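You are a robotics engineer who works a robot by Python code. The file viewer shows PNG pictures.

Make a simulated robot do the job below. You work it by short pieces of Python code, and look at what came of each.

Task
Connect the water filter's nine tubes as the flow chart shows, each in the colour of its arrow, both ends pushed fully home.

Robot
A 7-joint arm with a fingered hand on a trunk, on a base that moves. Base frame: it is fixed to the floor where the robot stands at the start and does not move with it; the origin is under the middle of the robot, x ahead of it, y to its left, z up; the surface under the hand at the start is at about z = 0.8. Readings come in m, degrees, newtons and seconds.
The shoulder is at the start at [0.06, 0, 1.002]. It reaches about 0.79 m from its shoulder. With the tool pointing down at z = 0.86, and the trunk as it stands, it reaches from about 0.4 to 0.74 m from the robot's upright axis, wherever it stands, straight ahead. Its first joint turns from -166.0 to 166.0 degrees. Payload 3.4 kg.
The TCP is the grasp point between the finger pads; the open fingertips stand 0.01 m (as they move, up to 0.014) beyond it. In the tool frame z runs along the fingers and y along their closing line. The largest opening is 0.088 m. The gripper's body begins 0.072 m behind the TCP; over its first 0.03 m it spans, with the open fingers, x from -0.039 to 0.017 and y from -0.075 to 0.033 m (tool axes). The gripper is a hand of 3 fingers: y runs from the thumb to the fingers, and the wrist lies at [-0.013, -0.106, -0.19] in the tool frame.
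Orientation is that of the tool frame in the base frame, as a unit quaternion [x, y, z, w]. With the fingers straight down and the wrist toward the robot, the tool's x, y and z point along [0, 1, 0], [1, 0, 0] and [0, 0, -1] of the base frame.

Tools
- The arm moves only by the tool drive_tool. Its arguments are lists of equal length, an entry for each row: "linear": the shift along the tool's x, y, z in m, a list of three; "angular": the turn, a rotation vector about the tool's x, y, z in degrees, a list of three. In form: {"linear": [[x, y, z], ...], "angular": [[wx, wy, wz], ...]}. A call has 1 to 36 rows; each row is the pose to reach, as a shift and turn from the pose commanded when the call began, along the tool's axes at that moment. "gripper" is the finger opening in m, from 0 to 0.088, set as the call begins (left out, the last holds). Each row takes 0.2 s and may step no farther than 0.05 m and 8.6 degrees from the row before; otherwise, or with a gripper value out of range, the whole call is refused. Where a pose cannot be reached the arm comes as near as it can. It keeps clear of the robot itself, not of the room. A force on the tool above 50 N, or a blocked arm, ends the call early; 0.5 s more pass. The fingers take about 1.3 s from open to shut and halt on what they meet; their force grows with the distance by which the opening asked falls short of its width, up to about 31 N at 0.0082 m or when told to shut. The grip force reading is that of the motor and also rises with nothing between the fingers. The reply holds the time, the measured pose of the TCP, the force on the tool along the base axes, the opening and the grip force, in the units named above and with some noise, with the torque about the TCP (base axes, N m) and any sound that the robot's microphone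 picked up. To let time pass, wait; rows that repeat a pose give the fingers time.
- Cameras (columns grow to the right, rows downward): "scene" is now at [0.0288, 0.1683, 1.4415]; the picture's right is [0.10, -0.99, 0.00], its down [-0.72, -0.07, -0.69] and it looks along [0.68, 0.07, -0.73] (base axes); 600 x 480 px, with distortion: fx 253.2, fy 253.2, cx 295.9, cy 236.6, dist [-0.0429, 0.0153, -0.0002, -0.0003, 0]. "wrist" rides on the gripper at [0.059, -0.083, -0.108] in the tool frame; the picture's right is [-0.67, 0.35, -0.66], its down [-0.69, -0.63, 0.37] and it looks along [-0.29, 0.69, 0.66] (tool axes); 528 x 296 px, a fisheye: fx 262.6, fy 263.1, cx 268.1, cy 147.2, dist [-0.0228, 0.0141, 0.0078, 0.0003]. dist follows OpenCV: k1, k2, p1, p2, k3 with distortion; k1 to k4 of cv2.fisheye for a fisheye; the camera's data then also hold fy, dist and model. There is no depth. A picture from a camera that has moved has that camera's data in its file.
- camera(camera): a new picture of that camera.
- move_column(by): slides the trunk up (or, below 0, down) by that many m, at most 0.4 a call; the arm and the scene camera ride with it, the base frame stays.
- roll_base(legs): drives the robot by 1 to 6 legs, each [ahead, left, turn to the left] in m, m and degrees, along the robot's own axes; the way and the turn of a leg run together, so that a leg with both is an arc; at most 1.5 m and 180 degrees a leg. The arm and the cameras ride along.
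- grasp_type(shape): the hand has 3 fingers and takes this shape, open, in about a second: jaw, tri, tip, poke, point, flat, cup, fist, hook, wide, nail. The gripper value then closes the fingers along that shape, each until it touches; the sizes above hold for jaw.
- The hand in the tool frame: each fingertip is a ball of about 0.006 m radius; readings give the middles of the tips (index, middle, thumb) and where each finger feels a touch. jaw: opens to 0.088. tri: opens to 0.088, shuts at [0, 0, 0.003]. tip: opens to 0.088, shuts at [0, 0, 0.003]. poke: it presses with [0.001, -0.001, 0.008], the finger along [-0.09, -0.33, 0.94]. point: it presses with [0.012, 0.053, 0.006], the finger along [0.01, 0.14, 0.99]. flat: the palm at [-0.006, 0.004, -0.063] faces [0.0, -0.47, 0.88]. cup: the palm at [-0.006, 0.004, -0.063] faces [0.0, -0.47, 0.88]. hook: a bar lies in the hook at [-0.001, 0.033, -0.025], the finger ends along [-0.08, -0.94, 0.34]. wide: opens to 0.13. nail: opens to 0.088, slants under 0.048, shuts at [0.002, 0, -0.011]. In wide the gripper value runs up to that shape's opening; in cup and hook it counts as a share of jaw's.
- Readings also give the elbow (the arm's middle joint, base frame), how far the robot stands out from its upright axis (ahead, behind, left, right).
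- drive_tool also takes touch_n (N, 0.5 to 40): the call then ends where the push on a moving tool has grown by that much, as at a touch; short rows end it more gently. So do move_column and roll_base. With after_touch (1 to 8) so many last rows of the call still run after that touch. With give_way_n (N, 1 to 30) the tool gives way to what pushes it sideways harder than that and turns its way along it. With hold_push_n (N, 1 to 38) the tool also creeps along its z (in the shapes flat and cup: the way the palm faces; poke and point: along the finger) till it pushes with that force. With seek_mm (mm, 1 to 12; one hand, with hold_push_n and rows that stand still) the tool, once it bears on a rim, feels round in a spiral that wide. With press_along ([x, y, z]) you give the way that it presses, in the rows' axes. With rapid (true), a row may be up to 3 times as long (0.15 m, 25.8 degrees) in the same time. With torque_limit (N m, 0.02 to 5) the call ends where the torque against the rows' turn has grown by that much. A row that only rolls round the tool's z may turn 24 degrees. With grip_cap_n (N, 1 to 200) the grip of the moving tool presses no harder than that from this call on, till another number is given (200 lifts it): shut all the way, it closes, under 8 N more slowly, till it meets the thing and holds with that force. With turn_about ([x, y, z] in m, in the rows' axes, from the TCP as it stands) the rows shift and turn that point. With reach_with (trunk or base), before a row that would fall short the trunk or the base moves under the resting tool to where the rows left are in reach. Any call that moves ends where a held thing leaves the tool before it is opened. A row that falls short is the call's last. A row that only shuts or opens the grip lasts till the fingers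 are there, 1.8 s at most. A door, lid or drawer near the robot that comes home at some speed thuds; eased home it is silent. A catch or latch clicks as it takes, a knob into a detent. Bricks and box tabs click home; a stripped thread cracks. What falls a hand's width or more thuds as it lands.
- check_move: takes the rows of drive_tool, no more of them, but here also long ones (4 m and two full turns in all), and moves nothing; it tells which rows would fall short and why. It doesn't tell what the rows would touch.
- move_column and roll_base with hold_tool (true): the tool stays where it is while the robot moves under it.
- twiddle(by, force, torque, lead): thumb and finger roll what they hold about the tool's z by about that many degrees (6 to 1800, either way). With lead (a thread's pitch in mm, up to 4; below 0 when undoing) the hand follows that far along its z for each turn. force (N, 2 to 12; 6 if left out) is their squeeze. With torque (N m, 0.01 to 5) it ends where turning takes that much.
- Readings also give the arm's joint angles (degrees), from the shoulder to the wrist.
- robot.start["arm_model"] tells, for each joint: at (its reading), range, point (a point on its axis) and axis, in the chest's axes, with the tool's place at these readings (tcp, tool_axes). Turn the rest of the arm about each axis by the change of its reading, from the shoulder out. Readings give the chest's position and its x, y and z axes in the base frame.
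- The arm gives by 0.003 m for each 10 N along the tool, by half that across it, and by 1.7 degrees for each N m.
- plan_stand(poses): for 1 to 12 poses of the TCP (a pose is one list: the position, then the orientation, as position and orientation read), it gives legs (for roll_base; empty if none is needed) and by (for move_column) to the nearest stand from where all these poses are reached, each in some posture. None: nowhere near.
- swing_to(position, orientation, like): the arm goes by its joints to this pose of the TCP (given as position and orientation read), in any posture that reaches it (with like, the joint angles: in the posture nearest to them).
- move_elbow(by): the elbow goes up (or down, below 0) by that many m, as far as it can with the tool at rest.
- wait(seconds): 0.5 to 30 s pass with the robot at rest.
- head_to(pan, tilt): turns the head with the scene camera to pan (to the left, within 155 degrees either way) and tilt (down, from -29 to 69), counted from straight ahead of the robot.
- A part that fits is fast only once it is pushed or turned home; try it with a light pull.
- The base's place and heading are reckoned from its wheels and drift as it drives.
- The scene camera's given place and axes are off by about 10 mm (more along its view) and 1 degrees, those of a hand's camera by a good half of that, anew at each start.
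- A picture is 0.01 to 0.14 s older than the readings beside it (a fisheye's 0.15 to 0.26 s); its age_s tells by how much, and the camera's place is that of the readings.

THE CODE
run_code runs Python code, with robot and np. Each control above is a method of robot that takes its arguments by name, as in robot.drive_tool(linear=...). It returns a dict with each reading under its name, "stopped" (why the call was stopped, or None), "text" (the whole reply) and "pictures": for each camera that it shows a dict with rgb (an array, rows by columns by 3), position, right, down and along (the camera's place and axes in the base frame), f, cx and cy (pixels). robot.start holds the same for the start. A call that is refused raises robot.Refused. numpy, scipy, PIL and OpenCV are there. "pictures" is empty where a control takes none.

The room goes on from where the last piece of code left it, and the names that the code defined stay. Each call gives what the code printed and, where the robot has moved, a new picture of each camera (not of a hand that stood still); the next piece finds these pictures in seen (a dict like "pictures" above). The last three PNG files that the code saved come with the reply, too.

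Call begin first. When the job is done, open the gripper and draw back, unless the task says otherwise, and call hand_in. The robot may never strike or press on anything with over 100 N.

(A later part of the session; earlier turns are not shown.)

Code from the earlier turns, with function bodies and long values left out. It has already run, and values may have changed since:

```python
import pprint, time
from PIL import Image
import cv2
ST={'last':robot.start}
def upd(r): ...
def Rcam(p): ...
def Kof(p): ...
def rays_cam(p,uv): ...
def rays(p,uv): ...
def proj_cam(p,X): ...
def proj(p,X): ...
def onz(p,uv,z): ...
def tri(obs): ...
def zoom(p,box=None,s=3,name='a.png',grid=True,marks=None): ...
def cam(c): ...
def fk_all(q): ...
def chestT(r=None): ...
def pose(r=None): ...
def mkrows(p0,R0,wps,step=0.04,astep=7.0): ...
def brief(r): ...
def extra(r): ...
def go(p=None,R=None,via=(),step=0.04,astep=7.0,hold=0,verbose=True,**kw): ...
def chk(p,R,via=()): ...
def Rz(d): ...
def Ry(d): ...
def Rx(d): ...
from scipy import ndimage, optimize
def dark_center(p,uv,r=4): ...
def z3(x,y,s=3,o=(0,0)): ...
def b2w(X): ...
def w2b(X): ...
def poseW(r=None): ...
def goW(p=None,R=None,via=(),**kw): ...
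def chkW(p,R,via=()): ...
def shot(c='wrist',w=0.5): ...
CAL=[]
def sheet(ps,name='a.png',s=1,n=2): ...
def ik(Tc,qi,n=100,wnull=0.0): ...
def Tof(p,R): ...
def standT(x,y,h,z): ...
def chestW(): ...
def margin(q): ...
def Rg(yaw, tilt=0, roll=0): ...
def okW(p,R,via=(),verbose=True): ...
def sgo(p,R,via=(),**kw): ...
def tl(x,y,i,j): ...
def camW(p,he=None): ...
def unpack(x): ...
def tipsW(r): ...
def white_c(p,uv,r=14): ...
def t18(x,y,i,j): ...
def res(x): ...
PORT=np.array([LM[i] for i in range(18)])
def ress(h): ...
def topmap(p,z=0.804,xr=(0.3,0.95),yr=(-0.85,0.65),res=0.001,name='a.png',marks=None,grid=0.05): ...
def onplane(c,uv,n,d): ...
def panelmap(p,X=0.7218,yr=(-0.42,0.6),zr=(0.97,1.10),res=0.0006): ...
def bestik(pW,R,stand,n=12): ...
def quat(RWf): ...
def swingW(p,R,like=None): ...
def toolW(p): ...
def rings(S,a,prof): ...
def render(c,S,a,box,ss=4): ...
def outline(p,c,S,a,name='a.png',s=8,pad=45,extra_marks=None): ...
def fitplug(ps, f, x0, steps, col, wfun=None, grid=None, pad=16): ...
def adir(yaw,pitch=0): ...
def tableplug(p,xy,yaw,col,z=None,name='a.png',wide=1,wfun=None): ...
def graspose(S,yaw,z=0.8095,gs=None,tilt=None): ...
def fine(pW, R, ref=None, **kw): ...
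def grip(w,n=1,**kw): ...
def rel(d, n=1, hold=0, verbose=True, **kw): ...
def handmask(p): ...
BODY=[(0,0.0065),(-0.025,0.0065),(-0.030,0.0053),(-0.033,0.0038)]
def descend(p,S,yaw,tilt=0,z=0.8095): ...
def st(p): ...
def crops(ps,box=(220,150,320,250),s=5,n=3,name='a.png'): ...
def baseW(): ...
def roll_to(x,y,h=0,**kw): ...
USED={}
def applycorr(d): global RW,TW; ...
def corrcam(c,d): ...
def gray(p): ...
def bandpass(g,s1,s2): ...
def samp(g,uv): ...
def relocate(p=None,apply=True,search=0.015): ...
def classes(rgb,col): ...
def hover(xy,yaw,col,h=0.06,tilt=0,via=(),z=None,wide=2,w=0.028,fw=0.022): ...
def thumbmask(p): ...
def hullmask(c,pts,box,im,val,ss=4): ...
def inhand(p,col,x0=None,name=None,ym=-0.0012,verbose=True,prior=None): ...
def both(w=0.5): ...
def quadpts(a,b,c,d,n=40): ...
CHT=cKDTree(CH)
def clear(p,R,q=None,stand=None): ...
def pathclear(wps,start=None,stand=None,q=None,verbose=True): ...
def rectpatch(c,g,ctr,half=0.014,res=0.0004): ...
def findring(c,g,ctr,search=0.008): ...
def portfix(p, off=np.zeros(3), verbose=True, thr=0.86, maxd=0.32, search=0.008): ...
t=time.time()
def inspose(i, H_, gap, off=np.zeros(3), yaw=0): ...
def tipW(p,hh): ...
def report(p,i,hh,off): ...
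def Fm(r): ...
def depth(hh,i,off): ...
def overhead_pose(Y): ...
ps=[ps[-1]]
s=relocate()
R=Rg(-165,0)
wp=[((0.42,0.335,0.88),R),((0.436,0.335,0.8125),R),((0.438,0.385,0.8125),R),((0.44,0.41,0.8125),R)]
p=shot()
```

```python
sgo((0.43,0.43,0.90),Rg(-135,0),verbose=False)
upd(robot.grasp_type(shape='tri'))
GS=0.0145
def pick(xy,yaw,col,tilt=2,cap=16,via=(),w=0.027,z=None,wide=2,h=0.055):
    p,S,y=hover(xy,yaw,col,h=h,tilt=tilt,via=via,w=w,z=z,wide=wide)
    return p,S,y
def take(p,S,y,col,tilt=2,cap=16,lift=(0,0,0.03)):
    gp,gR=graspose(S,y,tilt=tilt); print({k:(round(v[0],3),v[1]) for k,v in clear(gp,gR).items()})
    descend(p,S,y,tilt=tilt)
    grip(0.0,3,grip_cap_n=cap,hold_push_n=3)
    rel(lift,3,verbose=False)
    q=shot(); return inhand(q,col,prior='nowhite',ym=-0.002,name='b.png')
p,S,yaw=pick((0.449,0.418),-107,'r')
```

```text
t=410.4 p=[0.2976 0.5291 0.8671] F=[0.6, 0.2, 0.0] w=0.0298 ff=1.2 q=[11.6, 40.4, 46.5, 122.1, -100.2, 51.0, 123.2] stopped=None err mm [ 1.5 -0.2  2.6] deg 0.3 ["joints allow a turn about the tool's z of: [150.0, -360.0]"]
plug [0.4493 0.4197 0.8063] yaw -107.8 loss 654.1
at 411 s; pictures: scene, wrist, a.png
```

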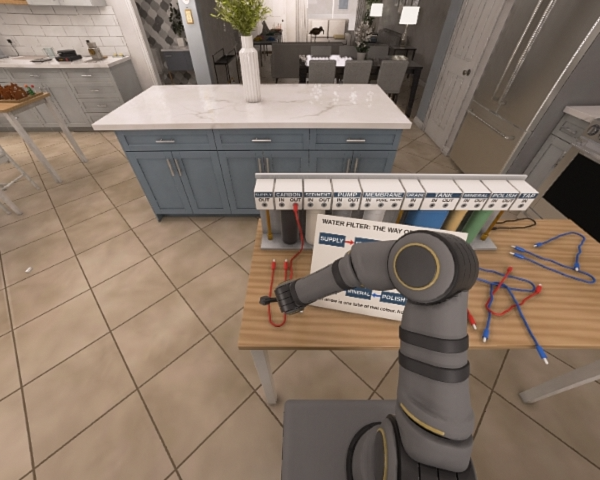

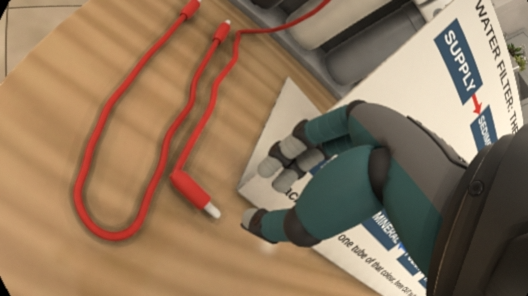

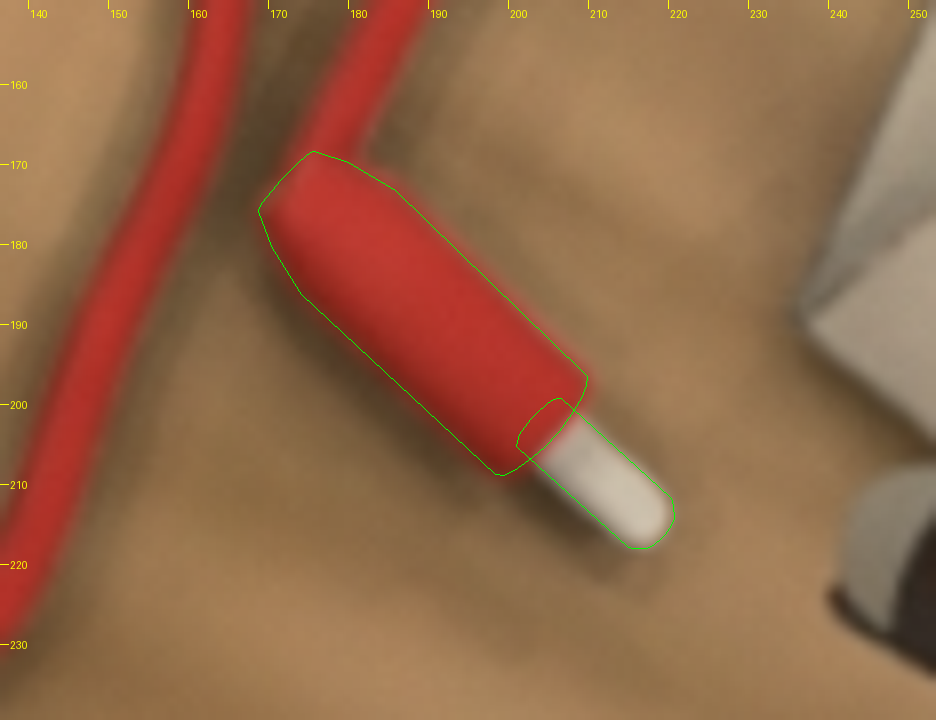

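```python
h0=take(p,S,yaw,'r')
wp=[((0.46,0.46,0.97),Rg(-70,2)),((0.49,0.46,1.10),Rg(-10,5))]
pathclear(wp)
r=sgo(*wp[-1],via=wp[:-1],step=0.025,astep=6)
s,p=both(); h1=inhand(p,'r',prior='nowhite',ym=-0.002)
sheet([h0['im'],h1['im']],n=2); zoom(s,(200,120,400,400),s=4,name='b.png');
```

```text
{'chart': (np.float64(0.021), 'finger'), 'filter': (np.float64(0.226), 'finger'), 'table': (np.float64(0.015), 'thumb')}
lateral err [-1.3259 -0.0722] h 0.009815072622824883
t=414.3 W=[0.4534 0.4339 0.8093] F=[ 0.3 -0.4  2.5] w=0.0261 ff=0.1 ['touch: [[0.0109, 0.0196, 0.0107], -, [0.0028, -0.0229, 0.0098]]', "stopped in row 6: the force on the tool changed by as much as was asked; the commanded pose now lies on the row's line, as far along as the tool got"]
t=415.8 p=[0.2948 0.553  0.8093] F=[0.1, 0.1, 0.4] w=0.0075 ff=16.0 q=[3.3, 52.6, 40.6, 114.6, -107.1, 54.1, 129.9] stopped=None [[0.0066, 0.0103, 0.0022], [-0.0084, 0.0074, 0.0031], [0.0006, -0.0119, 0.0021]] ['mean force: [-0.49, -0.09, 2.78]', 'touch: [[0.0075, 0.0067, 0.0033], [-0.0076, 0.005, 0.0029], [0.0003, -0.0079, 0.0031]]', "joints allow a turn about the tool's z of: [130.0, -360.0]"]
  in hand: shoulder -14.5 z 2.9 pitch(tip down +) 7.0 kink 57 tip [-30.3  -2.    6.7] loss 9 t=417.4 w=0.0073 ff=16.4 tip
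clear {'chart': (np.float64(0.043), 'tip', [0.45, 0.44, 0.86]), 'filter': (np.float64(0.212), 'finger', [0.47, 0.46, 1.02]), 'table': (np.float64(0.067), 'thumb', [0.45, 0.44, 0.86])} ik err 0.000 margin 26 [ 41.  62.  98.  87. -47.  64. -33.]
t=421.4 p=[0.3251 0.5906 1.0996] F=[0.7, -0.4, 0.1] w=0.0059 ff=15.9 q=[40.0, 62.5, 97.9, 86.0, -46.7, 64.6, -33.9] stopped=None err mm [ 3.6  1.  -0.4] deg 0.6 ['touch: [[0.0087, 0.0053, 0.0024], [-0.0077, 0.005, 0.0031], [-0.0012, -0.009, 0.0029]]', "joints allow a turn about the tool's z of: [170.0, -60.0]"]
  in hand: shoulder -16.7 z 4.2 pitch(tip down +) 1.4 kink -103 tip [-32.7  -2.    5. ] loss 17 t=421.9 w=0.0058 ff=16.5 tip
at 422 s; pictures: scene, wrist, a.png, b.png
```

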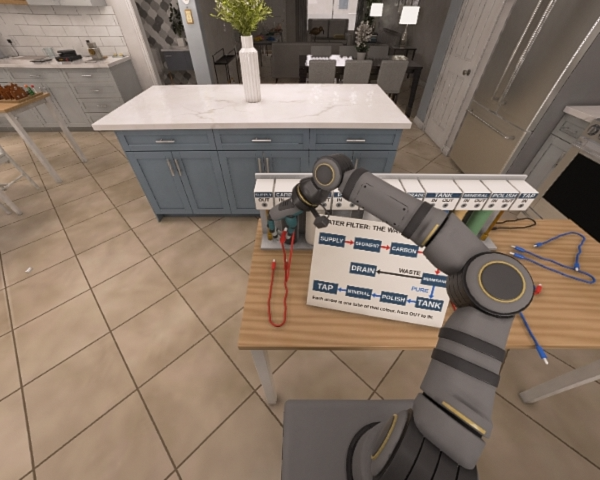

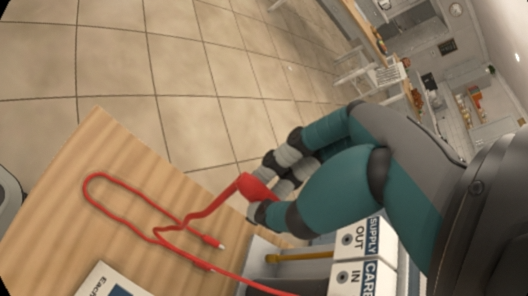

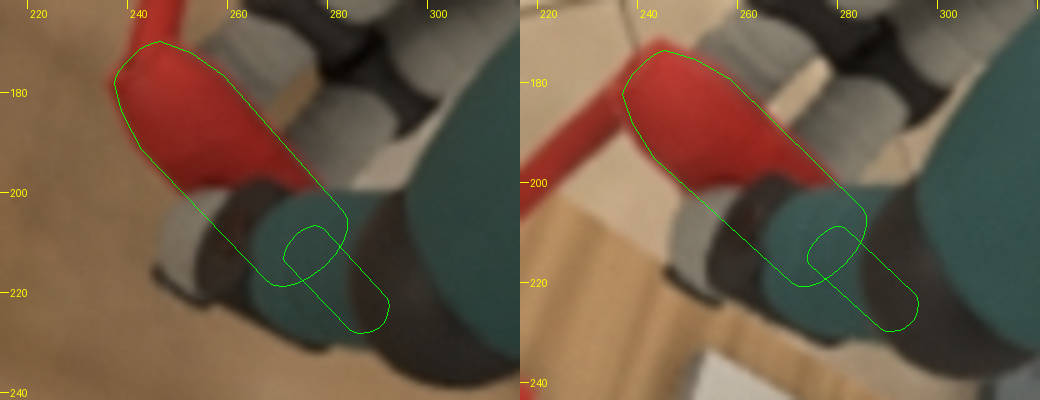

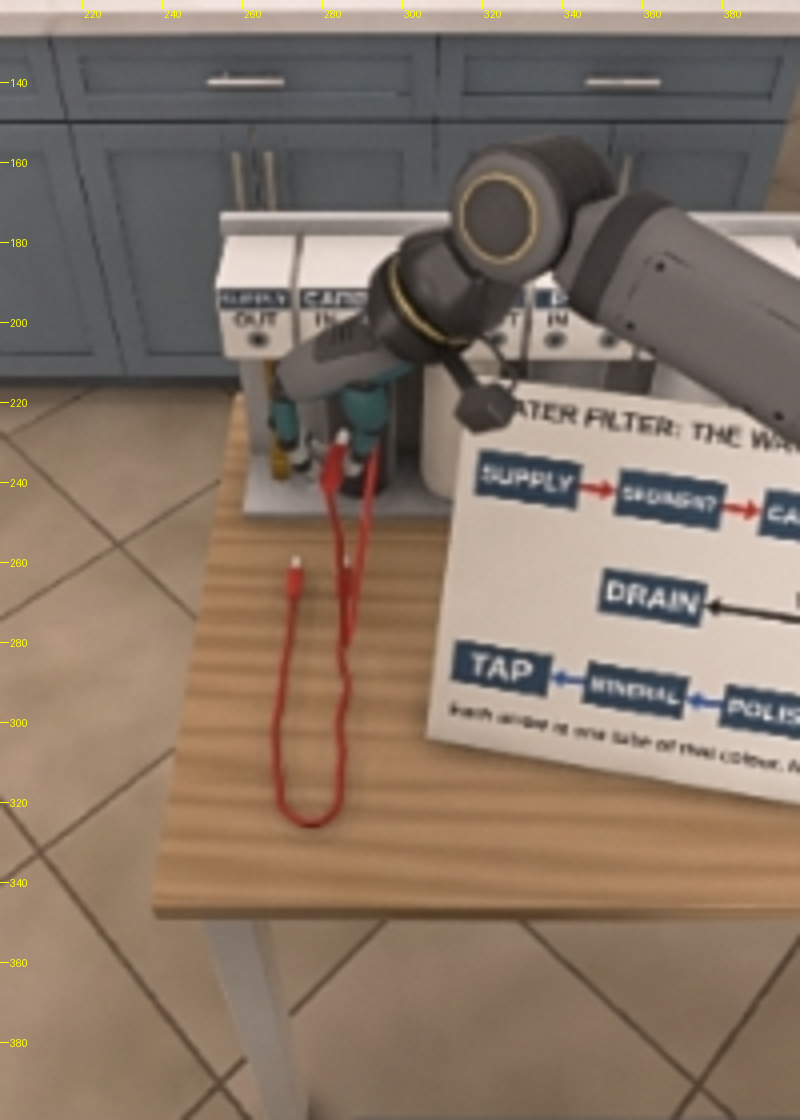

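```python
def plugmodel(h):
    x=h['x']; pit=np.clip(x[2]*0.7,-6,8); a=np.array([-np.cos(np.radians(pit)),0,np.sin(np.radians(pit))])
    return dict(S=np.array([0,-0.0028,0.0033+0.7*(x[1]-0.0042)])-a*x[0],a=a)
def meanpose(p):
    return (toolW(p)[0]*0.6+poseW(p['r'])[0]*0.4)
def tiperr(p,i,hh,off): 
    return meanpose(p)+toolW(p)[1]@(hh['S']+hh['a']*0.016)-(PORT[i]+off)
def approach(i,col,via=(),h=None):
    hh=plugmodel(h) if h else dict(S=np.array([-0.016,-0.0028,0.0035]),a=np.array([-1,0,0.]))
    pp,R=inspose(i,hh,0.034)
    wp=list(via)+[(pp+[0.005,0,0.06],R),(pp,R)]
    w,_,_=pathclear(wp)
    r=sgo(pp,R,via=wp[:-1],step=0.02,astep=6,hold=1,verbose=False)
    if r['stopped']: print(r['stopped']); return None
    p=shot(); off,obs=portfix(p,search=0.008,thr=0.85)
    h=inhand(p,col,prior='nowhite',ym=-0.002,name='b.png')
    zoom(p,(200,150,420,296),s=5,name='a.png',marks=proj(camW(p),PORT[max(i-2,0):i+3]+(0 if off is None else off)))
    return dict(i=i,col=col,p=p,off=off,hh=plugmodel(h),h=h)
def enter(A,dy=0,dz=0,push=True):
    i,off,hh=A['i'],A['off'],A['hh']
    pp,R=inspose(i,hh,0.005,off+[0,dy,dz]); p=A['p']
    pr,Rr=poseW(p['r']); Rt=toolW(p)[1]
    goW(pp+(pr-meanpose(p)),Rr@Rt.T@R,step=0.012,hold=1,verbose=False)
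    p=shot(); e=tiperr(p,i,hh,off)-[0,dy,dz]; print('  before entry',(e*1000).round(1))
    if np.hypot(e[1],e[2])>0.0008: rel([0,-e[1]*0.7,-e[2]*0.7],1,hold=1,verbose=False)
    r=rel([0.0075-e[0],0,0],10,touch_n=2.5,verbose=False)
    p=shot(); e=tiperr(p,i,hh,off); F=Fm(p['r']); print('  after entry',(e*1000).round(1),F.round(1),r['stopped'] and 'touch')
    A['p']=p
    if e[0]<0.0035: print('  NOT IN'); return False
    if not push: return True
    for k in range(10):
        r=rel([0.0015,np.clip(F[1]*0.00025,-0.0005,0.0005),np.clip((F[2]+0.2)*0.00025,-0.0005,0.0005)],1,hold=2,verbose=False)
        F=Fm(r); d=depth(hh,i,off); print('   ',d.round(1),F.round(1),[l for l in extra(r) if l.startswith(('heard','stop'))])
        if F[0]<-7.5 or d[0]>15: break
    return True
def letgo():
    rel([-0.003,0,0],1,hold=1,verbose=False); r=upd(robot.drive_tool(linear=[[0,0,0]]*2,angular=[[0,0,0]]*2,gripper=0.021))
    rel([-0.004,0,0.03],3,verbose=False); rel([-0.02,0,0.045],2,verbose=False)
roll_to(0.15,0.262,0,touch_n=8)
A=approach(5,'r',via=[((0.665,0.43,1.095),Rg(0,2)),((0.668,0.30,1.09),Rg(0,2))],h=h1)
```

```text
base [0.1544 0.2626 0.1333] stopped None ['touch: [[0.0071, 0.0062, 0.0029], [-0.0068, 0.0049, 0.0034], [-0.001, -0.0077, 0.0035]]'] w 0.0066
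clear {'chart': (np.float64(0.026), 'finger', [0.66, 0.29, 1.03]), 'filter': (np.float64(0.041), 'tip', [0.67, 0.3, 1.09]), 'table': (np.float64(0.232), 'thumb', [0.66, 0.29, 1.03])} ik err 0.000 margin 28 [ 58.  77.  97.  84. -46.  80. -63.]
  ports [(5, 0.97)] offset mm [ 0.1 -4.4 -0.2] res px 0.01
  in hand: shoulder -16.1 z 3.9 pitch(tip down +) 5.1 kink -104 tip [-31.9  -2.    6.7] loss 30 t=430.3 w=0.0060 ff=16.1 tip
at 431 s; pictures: scene, wrist, b.png, a.png
```

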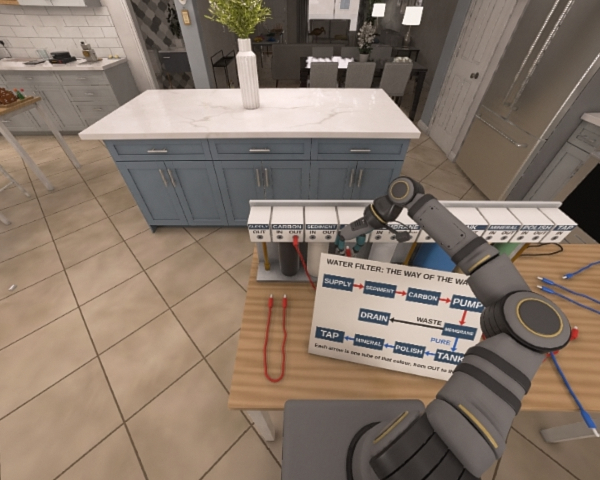

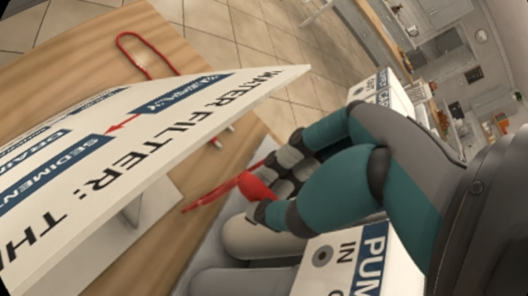

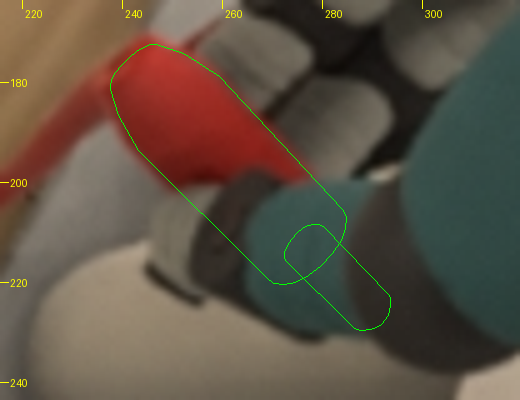

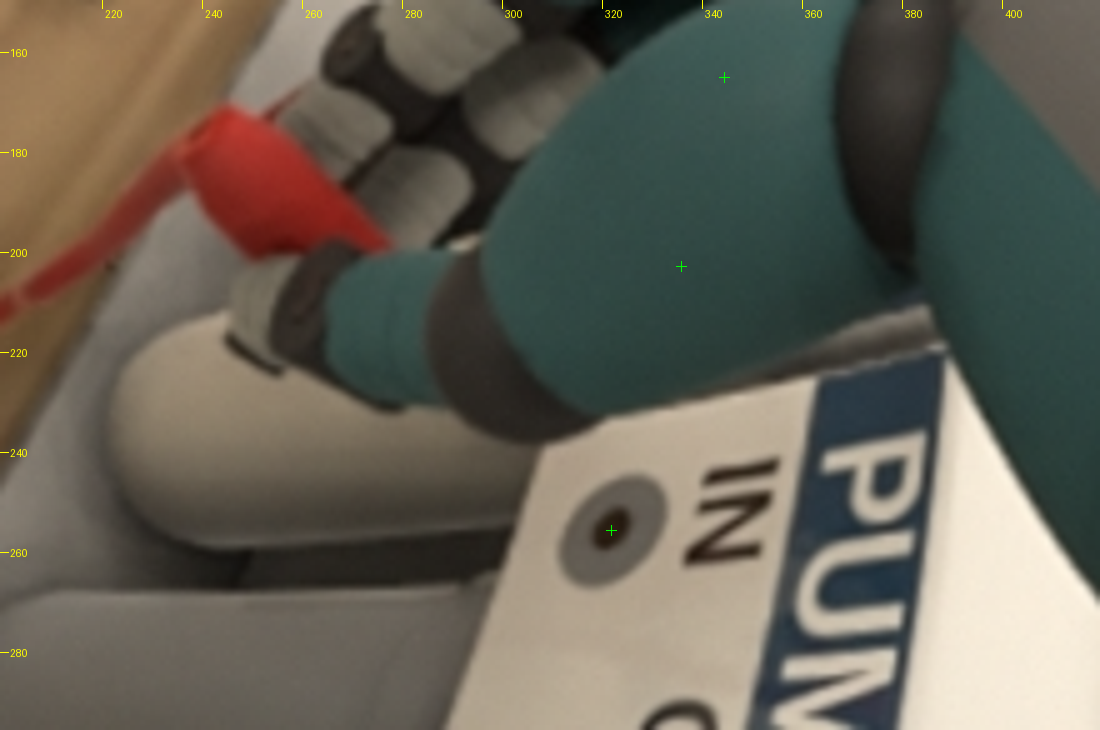

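```python
def clearnow():
    p,R=poseW(); q=np.array(ST['last']['joint angles']); T,pts,_=fk_all(q); S_=chestW(); pts=pts@S_[:3,:3].T+S_[:3,3]
    C=np.array([pts[5]+(pts[3]-pts[5])*t for t in np.linspace(0,1,8)]); print('forearm axis to chart %.3f'%CHT.query(C)[0].min(),'elbow',pts[3].round(2),{k:(round(float(v[0]),3),v[1]) for k,v in clear(p,R,q).items()})
clearnow()
ok=enter(A)
p=shot(); inhand(p,'r',prior='nowhite',ym=-0.002,name='b.png'); clearnow()
```

```text
forearm axis to chart 0.134 elbow [0.38 0.07 1.17] {'chart': (0.028, 'finger'), 'filter': (0.046, 'palm'), 'table': (0.233, 'thumb')}
  before entry [-5.9  1.7 -0.1]
  after entry [5.6 0.6 0.3] [-1.6 -0.2  0.2] touch
    [5.6 0.5 1. ] [-3.9  0.4 -0.4] []
    [5.8 0.9 0.9] [-4.7 -0.2  0.1] []
    [6.3 1.  1.9] [-8.7  0.2 -0.9] []
  in hand: shoulder -13.0 z 3.4 pitch(tip down +) 7.3 kink -86 tip [-28.8  -2.    7.1] loss 13 t=441.1 w=0.0062 ff=15.9 tip
forearm axis to chart 0.129 elbow [0.4  0.09 1.16] {'chart': (0.056, 'camera'), 'filter': (0.012, 'finger'), 'table': (0.233, 'thumb')}
at 441 s; pictures: scene, wrist, b.png
```

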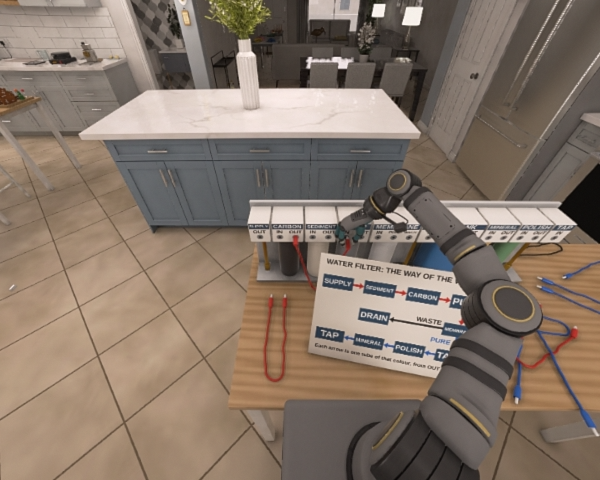

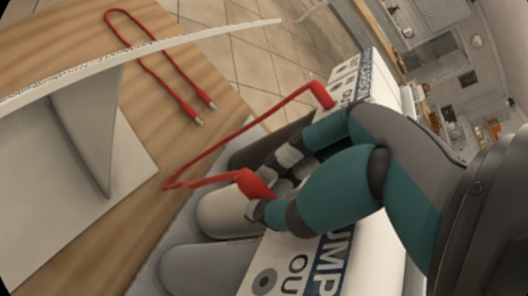

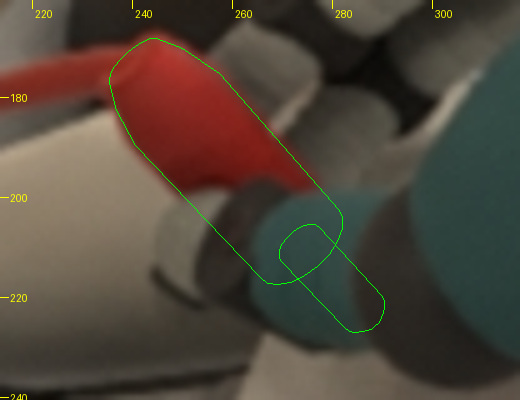

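```python
o2,obs=portfix(p,off=A['off']); print('tool',toolW(p)[0],poseW(p['r'])[0],st(p))
rel([-0.014,0,0],4,hold=1)
p=shot(); o3,obs=portfix(p,off=A['off']); h=inhand(p,'r',prior='nowhite',ym=-0.002,name='b.png'); print(st(p))
print(tiperr(p,5,plugmodel(h),o3)*1000)
s=shot('scene'); zoom(s,(300,190,400,270),s=10,name='c.png')
zoom(p,(200,150,420,296),s=5,name='a.png',marks=proj(camW(p),PORT[3:8]+o3));
```

```text
no ports seen
tool [0.6969 0.2823 1.0272] [0.696  0.2835 1.0275] t=441.1 w=0.0062 ff=15.9 tips=[[0.0065, 0.009, 0.0041], [-0.0069, 0.0094, 0.0032], [0.0009, -0.0125, 0.0031]] ['mean force: [-9.68, -2.49, -0.46]', 'touch: [[0.0067, 0.0056, 0.0031], [-0.0073, 0.0046, 0.0027], [0.0008, -0.0086, 0.0037]]']
t=443.0 W=[0.6859 0.2818 1.0264] F=[ 0.2 -0.5 -0.3] w=0.0062 ff=15.9 ['touch: [[0.0075, 0.0064, 0.0029], [-0.0065, 0.0047, 0.0031], [-0.001, -0.008, 0.0033]]']
no ports seen
  in hand: shoulder -14.8 z 3.5 pitch(tip down +) 3.8 kink -84 tip [-30.7  -2.    5.6] loss 15 t=443.5 w=0.0062 ff=16.0 tip
t=443.5 w=0.0062 ff=16.0 tips=[[0.0065, 0.009, 0.0041], [-0.0069, 0.0094, 0.0032], [0.0, -0.0118, 0.0031]] ['mean force: [0.1, -0.05, -0.18]', 'touch: [[0.0065, 0.0059, 0.0026], [-0.0071, 0.0043, 0.0029], [-0.0005, -0.0082, 0.0024]]']
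Traceback (most recent call last):
  File "code69", line 5, in <module>
    print(tiperr(p,5,plugmodel(h),o3)*1000)
          ~~~~~~^^^^^^^^^^^^^^^^^^^^^
  File "code67", line 8, in tiperr
    return meanpose(p)+toolW(p)[1]@(hh['S']+hh['a']*0.016)-(PORT[i]+off)
                                                            ~~~~~~~^~~~
TypeError: unsupported operand type(s) for +: 'float' and 'NoneType'
at 444 s; pictures: scene, wrist, b.png
```

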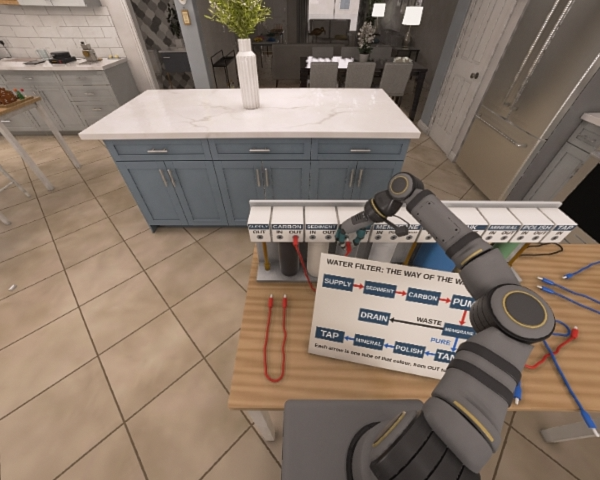

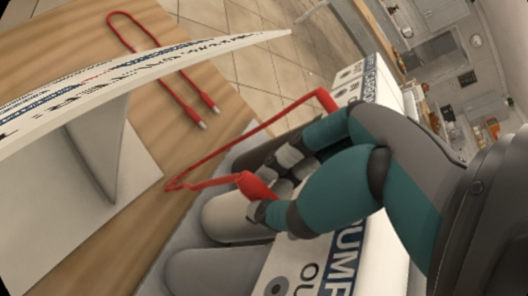

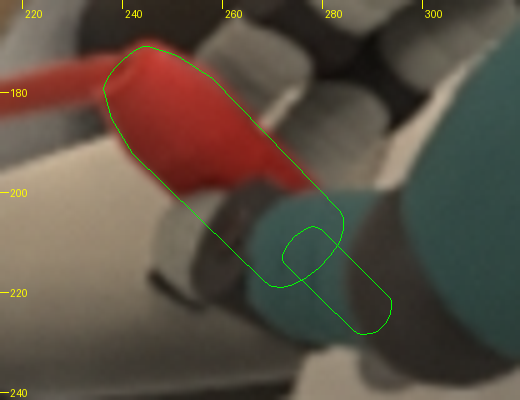

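```python
def findring(c,g,ctr,search=0.008):
    v,YY,ZZ=rectpatch(c,g,ctr,half=0.0132+search)
    if np.isnan(v).any(): 
        if np.isnan(v).mean()>0.4: return None
        v=np.where(np.isnan(v),np.nanpercentile(v,80),v)
    t=np.arange(-33,34)*0.0004; rr=np.hypot(*np.meshgrid(t,t))
    T=0.4+0.6/(1+np.exp(-(rr-0.009)/0.0007))-0.2/(1+np.exp((rr-0.0033)/0.0007))
    m=cv2.matchTemplate(v.astype(np.float32),T.astype(np.float32),cv2.TM_CCOEFF_NORMED,mask=(rr<0.0128).astype(np.float32))
    m=np.nan_to_num(m); i,j=np.unravel_index(m.argmax(),m.shape)
    if i in(0,m.shape[0]-1) or j in(0,m.shape[1]-1): return None
    di=0.5*(m[i-1,j]-m[i+1,j])/(m[i-1,j]-2*m[i,j]+m[i+1,j]); dj=0.5*(m[i,j-1]-m[i,j+1])/(m[i,j-1]-2*m[i,j]+m[i,j+1])
    return np.array([ctr[0],ctr[1]+YY[33,33]+(j+dj)*0.0004,ctr[2]+ZZ[33,33]+(i+di)*0.0004]),m[i,j]
portfix(A['p'],off=A['off'],maxd=0.36)
def touches(n=6):
    T=[]
    for k in range(n):
        r=upd(robot.drive_tool(linear=[[0,0,0]],angular=[[0,0,0]]))
        t=r.get('touch')
        try: T.append(np.array(t,float))
        except Exception: pass
    return np.mean(T,0),np.std(T,0)
print(ST['last'].get('touch'))
m,sd=touches(); print(m*1000,sd*1000)
```

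```text
ports [(1, 0.95), (6, 0.96)] offset mm [ 2.8 -0.1  0.9] res px 0.06
[[0.0065, 0.0059, 0.0026], [-0.0071, 0.0043, 0.0029], [-0.0005, -0.0082, 0.0024]]
[[ 6.8333  6.1167  3.05  ]
 [-6.7667  4.9833  3.2   ]
 [-0.8667 -7.9     2.85  ]] [[0.3448 0.2409 0.1979]
 [0.4028 0.376  0.238 ]
 [0.3249 0.3317 0.3547]]
at 445 s; pictures: scene, wrist
```

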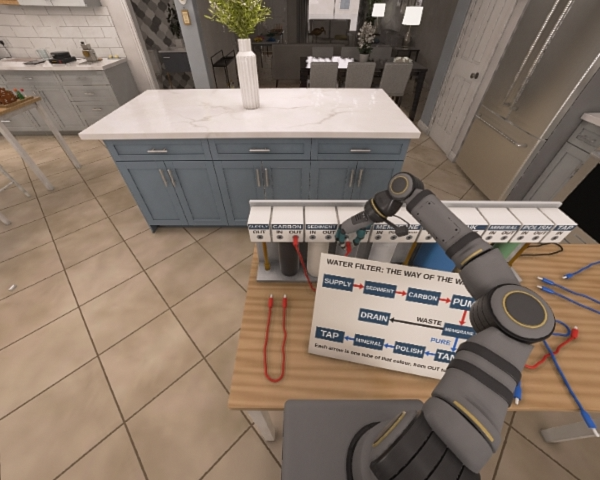

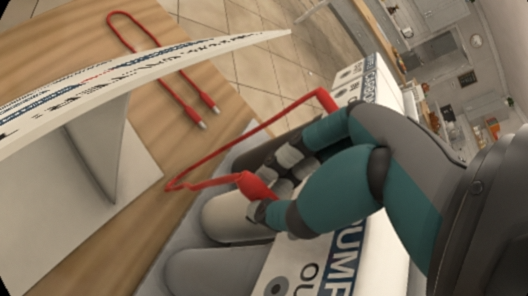

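```python
PS=[]
for d in ([0,0,0],[-0.01,0,0],[-0.012,0,0],[-0.008,0,0],[0,-0.012,0],[0.01,0,0.01]):
    rel(d,2,hold=1,verbose=False); p=shot(w=0.6); PS.append(p); print(toolW(p)[0],(toolW(p)[0]-poseW(p['r'])[0]).round(4)*1000,end=' ')
for p in PS: portfix(p,off=np.array([0.002,-0.002,0]),maxd=0.36)
```

```text
[0.6864 0.2823 1.027 ] [-0.1 -0.9  0.6] [0.6747 0.2809 1.0265] [ 0.6 -1.9  0.4] [0.6639 0.2815 1.0268] [2.  0.1 2.2] [0.6549 0.2812 1.0268] [ 0.4 -1.6 -0.7] [0.6567 0.2709 1.0258] [1.7 1.1 0.1] [0.6652 0.2716 1.0362] [-0.5 -1.2  0.4]   ports [(1, 0.97)] offset mm [3.3 1.2 0.8] res px 0.03
  ports [(1, 0.96)] offset mm [ 2.3 -1.4  0.2] res px 0.01
no ports seen
  ports [(5, 0.97)] offset mm [ 2.7 -2.4  0.1] res px 0.00
no ports seen
  ports [(6, 0.94)] offset mm [1.8 0.4 0.1] res px 0.00
at 454 s; pictures: scene, wrist
```

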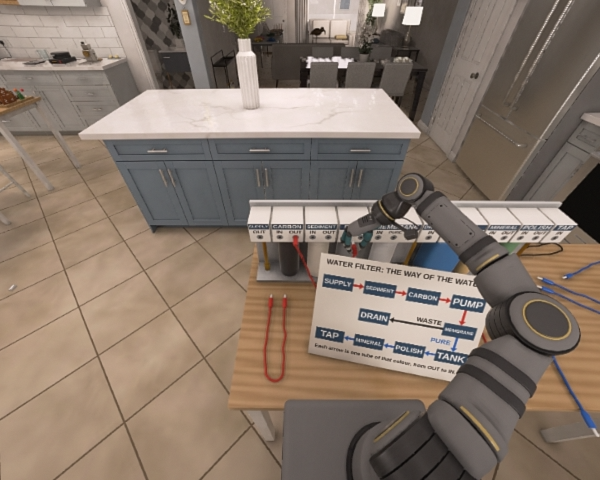

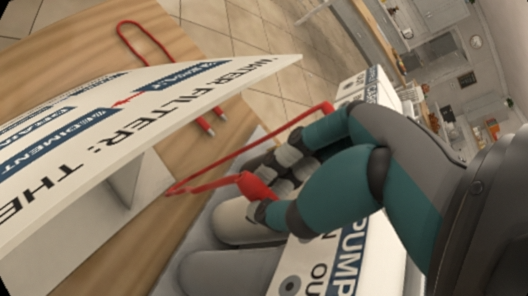

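```python
HANDPOLY=np.array([(236,205),(246,160),(272,128),(298,108),(358,92),(402,112),(470,125),(528,120),(528,296),(420,296),(383,218),(326,250),(300,256),(266,250),(234,232)],np.int32)
HANDOPEN=np.array([(212,255),(245,228),(268,150),(272,128),(298,108),(358,92),(402,112),(470,125),(528,120),(528,296),(420,296),(383,225),(326,252),(300,258),(255,282),(232,292),(212,284)],np.int32)
def validmask(p,poly):
    m=np.ones(p['rgb'].shape[:2],np.float32); cv2.fillPoly(m,[poly],0); m[:2]=0;m[-2:]=0;m[:,:12]=0;m[:,-2:]=0
    return m
TR_=0.0005; TY=np.arange(-0.376,0.567,TR_); TZ=np.arange(1.0055,1.0725,TR_)
ZZ,YY=np.meshgrid(TZ,TY,indexing='ij'); TP=np.c_[np.full(ZZ.size,0.7218),YY.ravel(),ZZ.ravel()]
acc=np.zeros(ZZ.shape); wsum=np.zeros(ZZ.shape); U0=dict(USED); USED.clear()
for k in (0,1,5,6,7,8,9,11,12):
    q=CAL[k]; o_,_=portfix(q,maxd=0.45,verbose=False); c=camW(q); uv=proj(c,TP+o_)
    v=samp(gray(q),uv).reshape(ZZ.shape); m=np.nan_to_num(samp(validmask(q,HANDOPEN),uv)).reshape(ZZ.shape)>0.99
    dd=TP-c['position']; dist=np.linalg.norm(dd,axis=1); wq=((np.abs(dd[:,0])/dist/dist**2)**3).reshape(ZZ.shape)*m
    wq=wq*cv2.GaussianBlur(cv2.erode(m.astype(np.float32),np.ones((7,7))),(0,0),3)
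    white=np.nanpercentile(v[m],85); acc+=np.nan_to_num(v)/white*wq; wsum+=wq
USED.update(U0)
TEX=(acc/np.maximum(wsum,1e-9)).astype(np.float32); TEXOK=wsum>1e-3
im=np.clip(TEX[::-1,::-1]*220,0,255).astype(np.uint8); Image.fromarray(np.vstack([im[:,:943],im[:,943:1886]])).resize((1886,536)).save('a.png')
def texfix(p,off=np.zeros(3),maxd=0.27,poly=None,verbose=True,search=0.006):
    c=camW(p); g=gray(p); a=p['rgb'].astype(np.float32); s_=a.sum(2)+10
    col=((a[...,0]-a[...,1])/s_>0.13)|((a[...,2]-a[...,0])/s_>0.27)|(a.max(2)<22)
    vm=validmask(p,HANDPOLY if poly is None else poly)*(1-cv2.dilate(col.astype(np.uint8),np.ones((5,5),np.uint8)))
    sel=(np.linalg.norm(TP-c['position'],axis=1)<maxd)&TEXOK.ravel(); sel&=((np.arange(ZZ.size)//ZZ.shape[1])%2==0)&((np.arange(ZZ.size)%ZZ.shape[1])%2==0)
    for i in USED: sel&=~((np.abs(TP[:,1]-PORT[i,1]-0.008)<0.024)&(TP[:,2]<1.036))
    P=TP[sel]; ref=TEX.ravel()[sel]
    def pick_(d):
        return np.nan_to_num(samp(cv2.erode(vm,np.ones((3,3))),proj(c,P+d)))>0.99
    ok=pick_(off)
    if ok.sum()<300: print('  texfix: too little seen',ok.sum()); return None
    gs=cv2.GaussianBlur(g,(0,0),0.8)
    def rs(d,ok,img):
        Q=P[ok]; v=np.nan_to_num(samp(img,proj(c,Q+d)),nan=float(img.mean())); r_=ref[ok]
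        y=(Q[:,1]-Q[:,1].mean())*20; z=(Q[:,2]-1.04)*30
        B=np.c_[r_,r_*y,r_*z,r_*y*y,np.ones_like(y)]
        co=np.linalg.lstsq(B,v,rcond=None)[0]; return (v-B@co)/v.std()
    gr=np.arange(-search,search+1e-6,0.002)
    d=min((off+[a_,b_,0] for a_ in gr for b_ in gr),key=lambda d:np.mean(rs(d,ok,gs)**2))
    for it in range(2):
        ok=pick_(d)
        o=optimize.least_squares(lambda x: np.r_[rs(x/1000,ok,gs),(x[2])/1.5*0.6],d*1000,loss='soft_l1',f_scale=0.3,diff_step=None,x_scale=1.0,jac='2-point',max_nfev=25); d=o.x/1000
    rms=np.sqrt(np.mean(o.fun**2))
    if verbose: print('  texfix mm',(d*1000).round(1),'n',ok.sum(),'rms %.2f'%rms)
    return d if rms<0.6 else None
t=time.time()
for q in [A['p']]+PS: texfix(q,np.array([0.002,-0.002,0]))
print(time.time()-t)
```

```text
no ports seen
Traceback (most recent call last):
  File "code72", line 11, in <module>
    q=CAL[k]; o_,_=portfix(q,maxd=0.45,verbose=False); c=camW(q); uv=proj(c,TP+o_)
                                                                            ~~^~~
TypeError: unsupported operand type(s) for +: 'float' and 'NoneType'
at 454 s; pictures: none, as the robot has not moved
```

```python
acc=np.zeros(ZZ.shape); wsum=np.zeros(ZZ.shape); USED.clear()
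for k in (0,1,5,6,7,8,9,11,12,13):
    q=CAL[k]; o_,_=portfix(q,maxd=0.5,verbose=False); print(k,o_)
    if o_ is None: o_=np.zeros(3)
    c=camW(q); uv=proj(c,TP+o_)
    v=samp(gray(q),uv).reshape(ZZ.shape); m=np.nan_to_num(samp(validmask(q,HANDOPEN),uv)).reshape(ZZ.shape)>0.99
    if m.sum()==0: continue
    dd=TP-c['position']; dist=np.linalg.norm(dd,axis=1); wq=((np.abs(dd[:,0])/dist/dist**2)**3).reshape(ZZ.shape)*m
    wq=wq*cv2.GaussianBlur(cv2.erode(m.astype(np.float32),np.ones((7,7))),(0,0),3)
    white=np.nanpercentile(v[m],85); acc+=np.nan_to_num(v)/white*wq; wsum+=wq
USED.update({2:'r'})
TEX=(acc/np.maximum(wsum,1e-9)).astype(np.float32); TEXOK=wsum>1e-3
im=np.clip(TEX[::-1,::-1]*220,0,255).astype(np.uint8); Image.fromarray(np.vstack([im[:,:943],im[:,943:1886]])).resize((1886,536)).save('a.png')
def texfix(p,off=np.zeros(3),maxd=0.27,poly=None,verbose=True,search=0.006):
    c=camW(p); g=gray(p); a=p['rgb'].astype(np.float32); s_=a.sum(2)+10
    col=((a[...,0]-a[...,1])/s_>0.16)|((a[...,2]-a[...,0])/s_>0.3)
    vm=validmask(p,HANDPOLY if poly is None else poly)*(1-cv2.dilate(col.astype(np.uint8),np.ones((5,5),np.uint8)))
    vm=cv2.erode(vm.astype(np.float32),np.ones((3,3)))
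    sel=(np.linalg.norm(TP-c['position'],axis=1)<maxd)&TEXOK.ravel(); sel&=((np.arange(ZZ.size)//ZZ.shape[1])%2==0)&((np.arange(ZZ.size)%ZZ.shape[1])%2==0)
    for i in USED: sel&=~((np.abs(TP[:,1]-PORT[i,1]-0.008)<0.024)&(TP[:,2]<1.036))
    P=TP[sel]; ref=TEX.ravel()[sel]
    def pick_(d): return np.nan_to_num(samp(vm,proj(c,P+d)))>0.99
    ok=pick_(off)
    if ok.sum()<300: print('  texfix: too little seen',ok.sum()); return None
    gs=cv2.GaussianBlur(g,(0,0),0.8)
    def rs(d,ok,img):
        Q=P[ok]; v=np.nan_to_num(samp(img,proj(c,Q+d)),nan=float(img.mean())); r_=ref[ok]
        y=(Q[:,1]-Q[:,1].mean())*20; z=(Q[:,2]-1.04)*30
        B=np.c_[r_,r_*y,r_*z,r_*y*y,np.ones_like(y)]
        co=np.linalg.lstsq(B,v,rcond=None)[0]; return (v-B@co)/v.std()
    gr=np.arange(-search,search+1e-6,0.002)
    d=min((off+[a_,b_,0] for a_ in gr for b_ in gr),key=lambda d:np.mean(rs(d,ok,gs)**2))
    for it in range(2):
        ok=pick_(d); F=lambda x: np.r_[rs(x/1000,ok,gs),(x[2])/1.5*0.6]
        J=lambda x: np.array([(F(x+e)-F(x-e))/0.3 for e in np.eye(3)*0.15]).T
        o=optimize.least_squares(F,d*1000,jac=J,loss='soft_l1',f_scale=0.3,max_nfev=12,xtol=1e-3); d=o.x/1000
    rms=np.sqrt(np.mean(o.fun**2))
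    if verbose: print('  texfix mm',(d*1000).round(1),'n',ok.sum(),'rms %.2f'%rms)
    return d if rms<0.6 else None
t=time.time()
for q in [A['p']]+PS: texfix(q,np.array([0.002,-0.002,0]))
print(time.time()-t)
```

```text
no ports seen
0 None
1 [ 0.0005  0.0004 -0.001 ]
5 [-0.0002  0.0001 -0.0003]
6 [ 0.0003 -0.0001 -0.0006]
7 [ 0.001   0.0002 -0.    ]
8 [ 0.0005 -0.0002 -0.0009]
9 [ 0.001  -0.0002  0.0001]
11 [-0.0003 -0.0001  0.0002]
12 [-0.0011 -0.0001  0.0002]
13 [-0.      0.0006  0.0003]
  texfix mm [ 3.6 -0.1 -0.5] n 1822 rms 0.39
  texfix mm [ 3.  -0.8  0.1] n 1821 rms 0.35
  texfix mm [ 2.4 -1.9 -0.8] n 1985 rms 0.32
  texfix mm [ 3.2 -1.1  1. ] n 2303 rms 0.26
  texfix mm [ 3.4 -1.8 -0.5] n 2577 rms 0.24
  texfix mm [ 4.3 -0.1 -0.7] n 2564 rms 0.27
  texfix mm [ 2.4  0.1 -0.6] n 2143 rms 0.28
2.424898862838745
at 454 s; pictures: a.png
```

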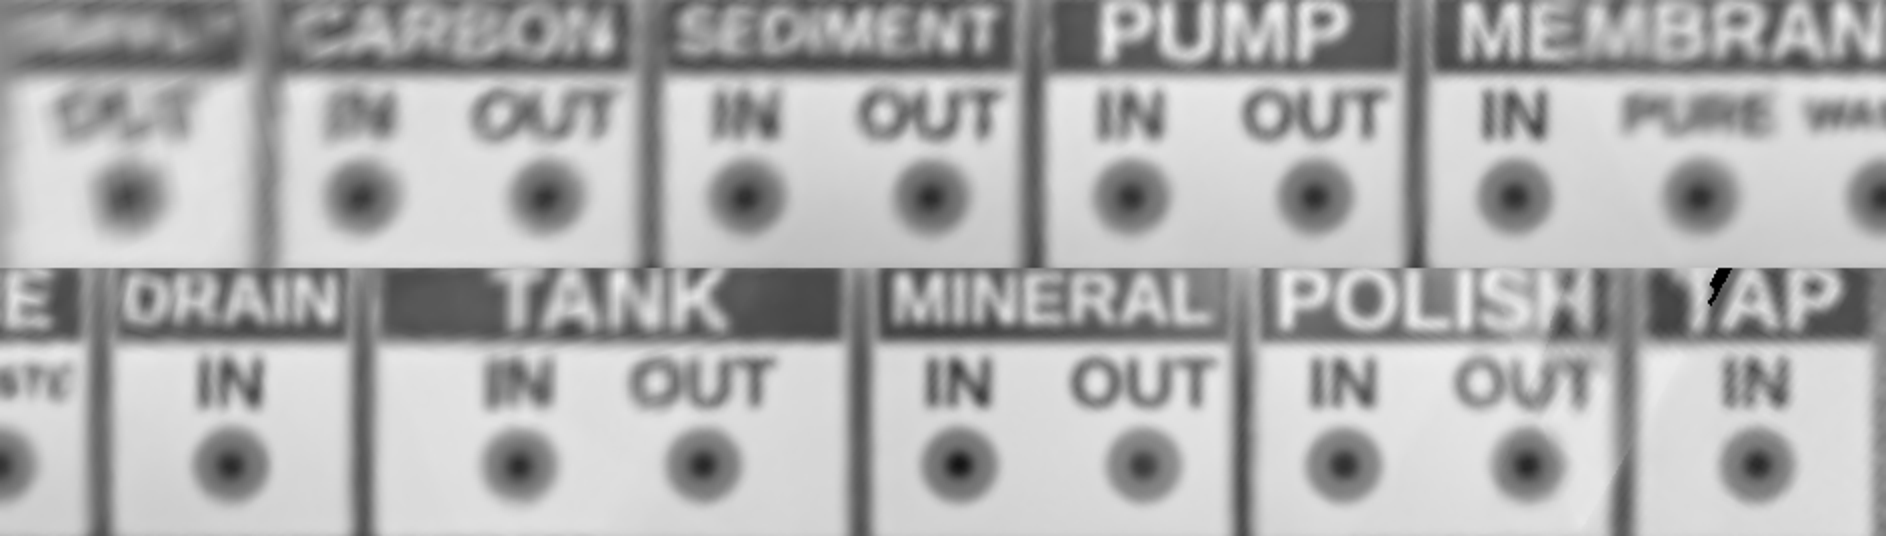

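```python
def inhand2(p,col,T,name='b.png',verbose=True):
    slope=np.clip((T[0,1]-T[1,1])/(T[0,0]-T[1,0]),-0.15,0.15)*0.8
    ym=((T[0,1]+T[1,1])/2+T[2,1])/2-0.0003
    pt,Rt=toolW(p); c=camW(p); box=np.array([226,164,300,215]); W,Hh=box[2]-box[0],box[3]-box[1]
    pw,pc=classes(p['rgb'][box[1]:box[3],box[0]:box[2]],col); w=thumbmask(p)[box[1]:box[3],box[0]:box[2]]
    def ftool(x):
        a=np.array([-np.cos(np.radians(x[2])),-slope,np.sin(np.radians(x[2]))]); a/=np.linalg.norm(a)
        b=np.array([-np.cos(np.radians(x[2]+x[3])),0,np.sin(np.radians(x[2]+x[3]))])
        return np.array([0,ym,x[1]])-a*x[0],a,b
    def loss(x):
        S,a,b=ftool(x); S,a,b=pt+Rt@S,Rt@a,Rt@b
        im=np.zeros((Hh*4,W*4),np.uint8)
        hullmask(c,rings(S,a,BODY),box,im,2); hullmask(c,rings(S-0.033*a,b,[(0,0.0026),(-0.03,0.0026)]),box,im,2)
        m=cv2.GaussianBlur(cv2.resize((im==2).astype(np.float32),(W,Hh),interpolation=cv2.INTER_AREA),(0,0),0.7)
        return (w*(m-pc)**2).sum()
    x=min((np.array([-0.016,0.004,0,k]) for k in range(-120,61,20)),key=loss)
    for sc in (1,0.4):
        o=optimize.minimize(loss,x,method='Nelder-Mead',options=dict(initial_simplex=np.vstack([x,x+np.diag([0.002,0.0015,5,10])*sc]),xatol=1e-4,fatol=1e-2,maxfev=160)); x=o.x
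    St,at,_=ftool(x); outline(p,c,pt+Rt@St,Rt@at,name=name,s=5,pad=40)
    # blend with the touch heights
    zt=T[:,2].mean(); pit_t=np.degrees((T[1,2]-T[0,2])/(T[0,0]-T[1,0]))*2
    xb=x.copy(); xb[1]=0.5*x[1]+0.5*zt-0.0002; xb[2]=0.7*x[2]+0.15*np.clip(pit_t,-8,8)
    Sb,ab,_=ftool(xb)
    if verbose: print('  in hand: shoulder %.1f z %.1f pitch %.1f kink %.0f | touch y %.1f z %.1f yaw %.1f pitch %.1f'%(x[0]*1000,x[1]*1000,x[2],x[3],ym*1000,zt*1000,np.degrees(slope),pit_t),'tip',((Sb+ab*0.016)*1000).round(1),'loss %.0f'%o.fun)
    return dict(S=Sb,a=ab,x=x,loss=o.fun)
def inspose(i,hh,gap,off=np.zeros(3)):
    St,at=hh['S'],hh['a']; tilt=np.clip(np.degrees(np.arcsin(at[2])),-4,10); yaw=np.clip(-np.degrees(np.arcsin(at[1])),-6,6)
    R=Rg(yaw,tilt); return PORT[i]+off-[gap,0,0]-R@(St+at*0.016),R
def relerr(p,i,hh,off):
    pt,Rt=toolW(p); return pt+Rt@(hh['S']+hh['a']*0.016)-(PORT[i]+off)
def measure(i,col,off0=np.zeros(3),search=0.008):
    T,_=touches(5); p=shot(w=0.5)
    off=texfix(p,off0,search=search); hh=inhand2(p,col,T)
    zoom(p,(200,150,420,296),s=5,name='a.png',marks=proj(camW(p),PORT[max(i-2,0):i+3]+(0 if off is None else off)))
    return dict(i=i,col=col,p=p,off=off,hh=hh)
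def approach(i,col,via=()):
    hh=dict(S=np.array([-0.016,-0.002,0.0035]),a=np.array([-1,0,0.]))
    pp,R=inspose(i,hh,0.030)
    wp=list(via)+[(pp+[0.005,0,0.06],R),(pp,R)]
    w,_,_=pathclear(wp)
    r=sgo(pp,R,via=wp[:-1],step=0.02,astep=6,hold=1,verbose=False)
    if r['stopped']: print(r['stopped']); return None
    return measure(i,col)
PROBES=[(0,0),(0.0014,-0.0018),(-0.0014,0.0018),(0.002,0.0015),(-0.002,-0.0015),(0.0028,-0.0036),(-0.0028,0.0036)]
def enter(A,probes=PROBES):
    i,off,hh,p=A['i'],A['off'],A['hh'],A['p']
    pp,R=inspose(i,hh,0.012,off); pr,Rr=poseW(); pt,Rt=toolW(p)
    goW(pp+(pr-pt),Rr@Rt.T@R,step=0.012,hold=1,verbose=False)
    p=shot(); o=texfix(p,off,search=0.002); off=off if o is None else o; e=relerr(p,i,hh,off); print('  at 12 mm',(e*1000).round(1))
    rel([-0.004-e[0],-e[1],-e[2]],2,hold=1,verbose=False); last=np.zeros(2)
    for pb in probes:
        d=np.array(pb)-last; last=np.array(pb)
        if np.abs(d).max()>0: rel([0,d[0],d[1]],1,hold=1,verbose=False)
        r=rel([0.0105,0,0],8,touch_n=2.2,verbose=False)
        p=shot(); o=texfix(p,off,search=0.002,verbose=False); off=off if o is None else o
        e=relerr(p,i,hh,off); F=Fm(p['r']); print('  probe',pb,'tip-port',(e*1000).round(1),F.round(1),r['stopped'] and 'touch')
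        if e[0]>0.0038: break
        rel([-0.004-max(e[0],0),0,0],2,hold=1,verbose=False)
    else:
        print('  NOT IN'); A['p']=p; A['off']=off; return False
    d0=e[0]-poseW()[0][0]
    for k in range(10):
        r=rel([0.0016,np.clip(F[1]*0.00025,-0.0005,0.0005),np.clip((F[2]+0.2)*0.00025,-0.0005,0.0005)],1,hold=2,verbose=False)
        F=Fm(r); d=(poseW()[0][0]+d0)*1000; print('    %.1f'%d,F.round(1),[l for l in extra(r) if l.startswith(('heard','stop'))],end=';')
        if F[0]<-7.5 or d>15: break
    p=shot(); o=texfix(p,off,search=0.002,verbose=False); off=off if o is None else o; e=relerr(p,i,hh,off); print('\n  final tip-port',(e*1000).round(1))
    A['p']=p; A['off']=off; A['e']=e
    return e[0]>0.009
rel([-0.005,0.012,-0.01],2,hold=1,verbose=False)
A=measure(5,'r',np.array([0.003,-0.001,0]),search=0.004)
ok=enter(A); print(ok)
```

```text
texfix mm [ 2.8 -0.5 -1.3] n 2395 rms 0.25
  in hand: shoulder -16.3 z 4.4 pitch -0.8 kink -80 | touch y -1.6 z 3.2 yaw 3.0 pitch 7.6 tip [-32.2  -3.2   3.9] loss 32
  texfix mm [ 3.9 -1.1 -0.1] n 1928 rms 0.30
  at 12 mm [-12.5   0.7  -0.7]
  probe (0, 0) tip-port [ 3.6 -0.7  0.6] [-1.1  0.5 -0.3] touch
  probe (0.0014, -0.0018) tip-port [ 6.8  1.5 -1.6] [-1.4 -0.5  0.1] None
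    6.2 [-2.2 -0.4 -0. ] [];    7.5 [-4.1 -0.2  0.4] [];    9.3 [-3.9 -0.6 -0.2] [];    11.7 [-4.1  0.1  0.2] [];    12.0 [-6.2  0.2  0.1] [];    13.2 [-8.5  0.  -0.9] [];
  final tip-port [14.2  1.6 -0.1]
True
at 471 s; pictures: scene, wrist, b.png, a.png
```

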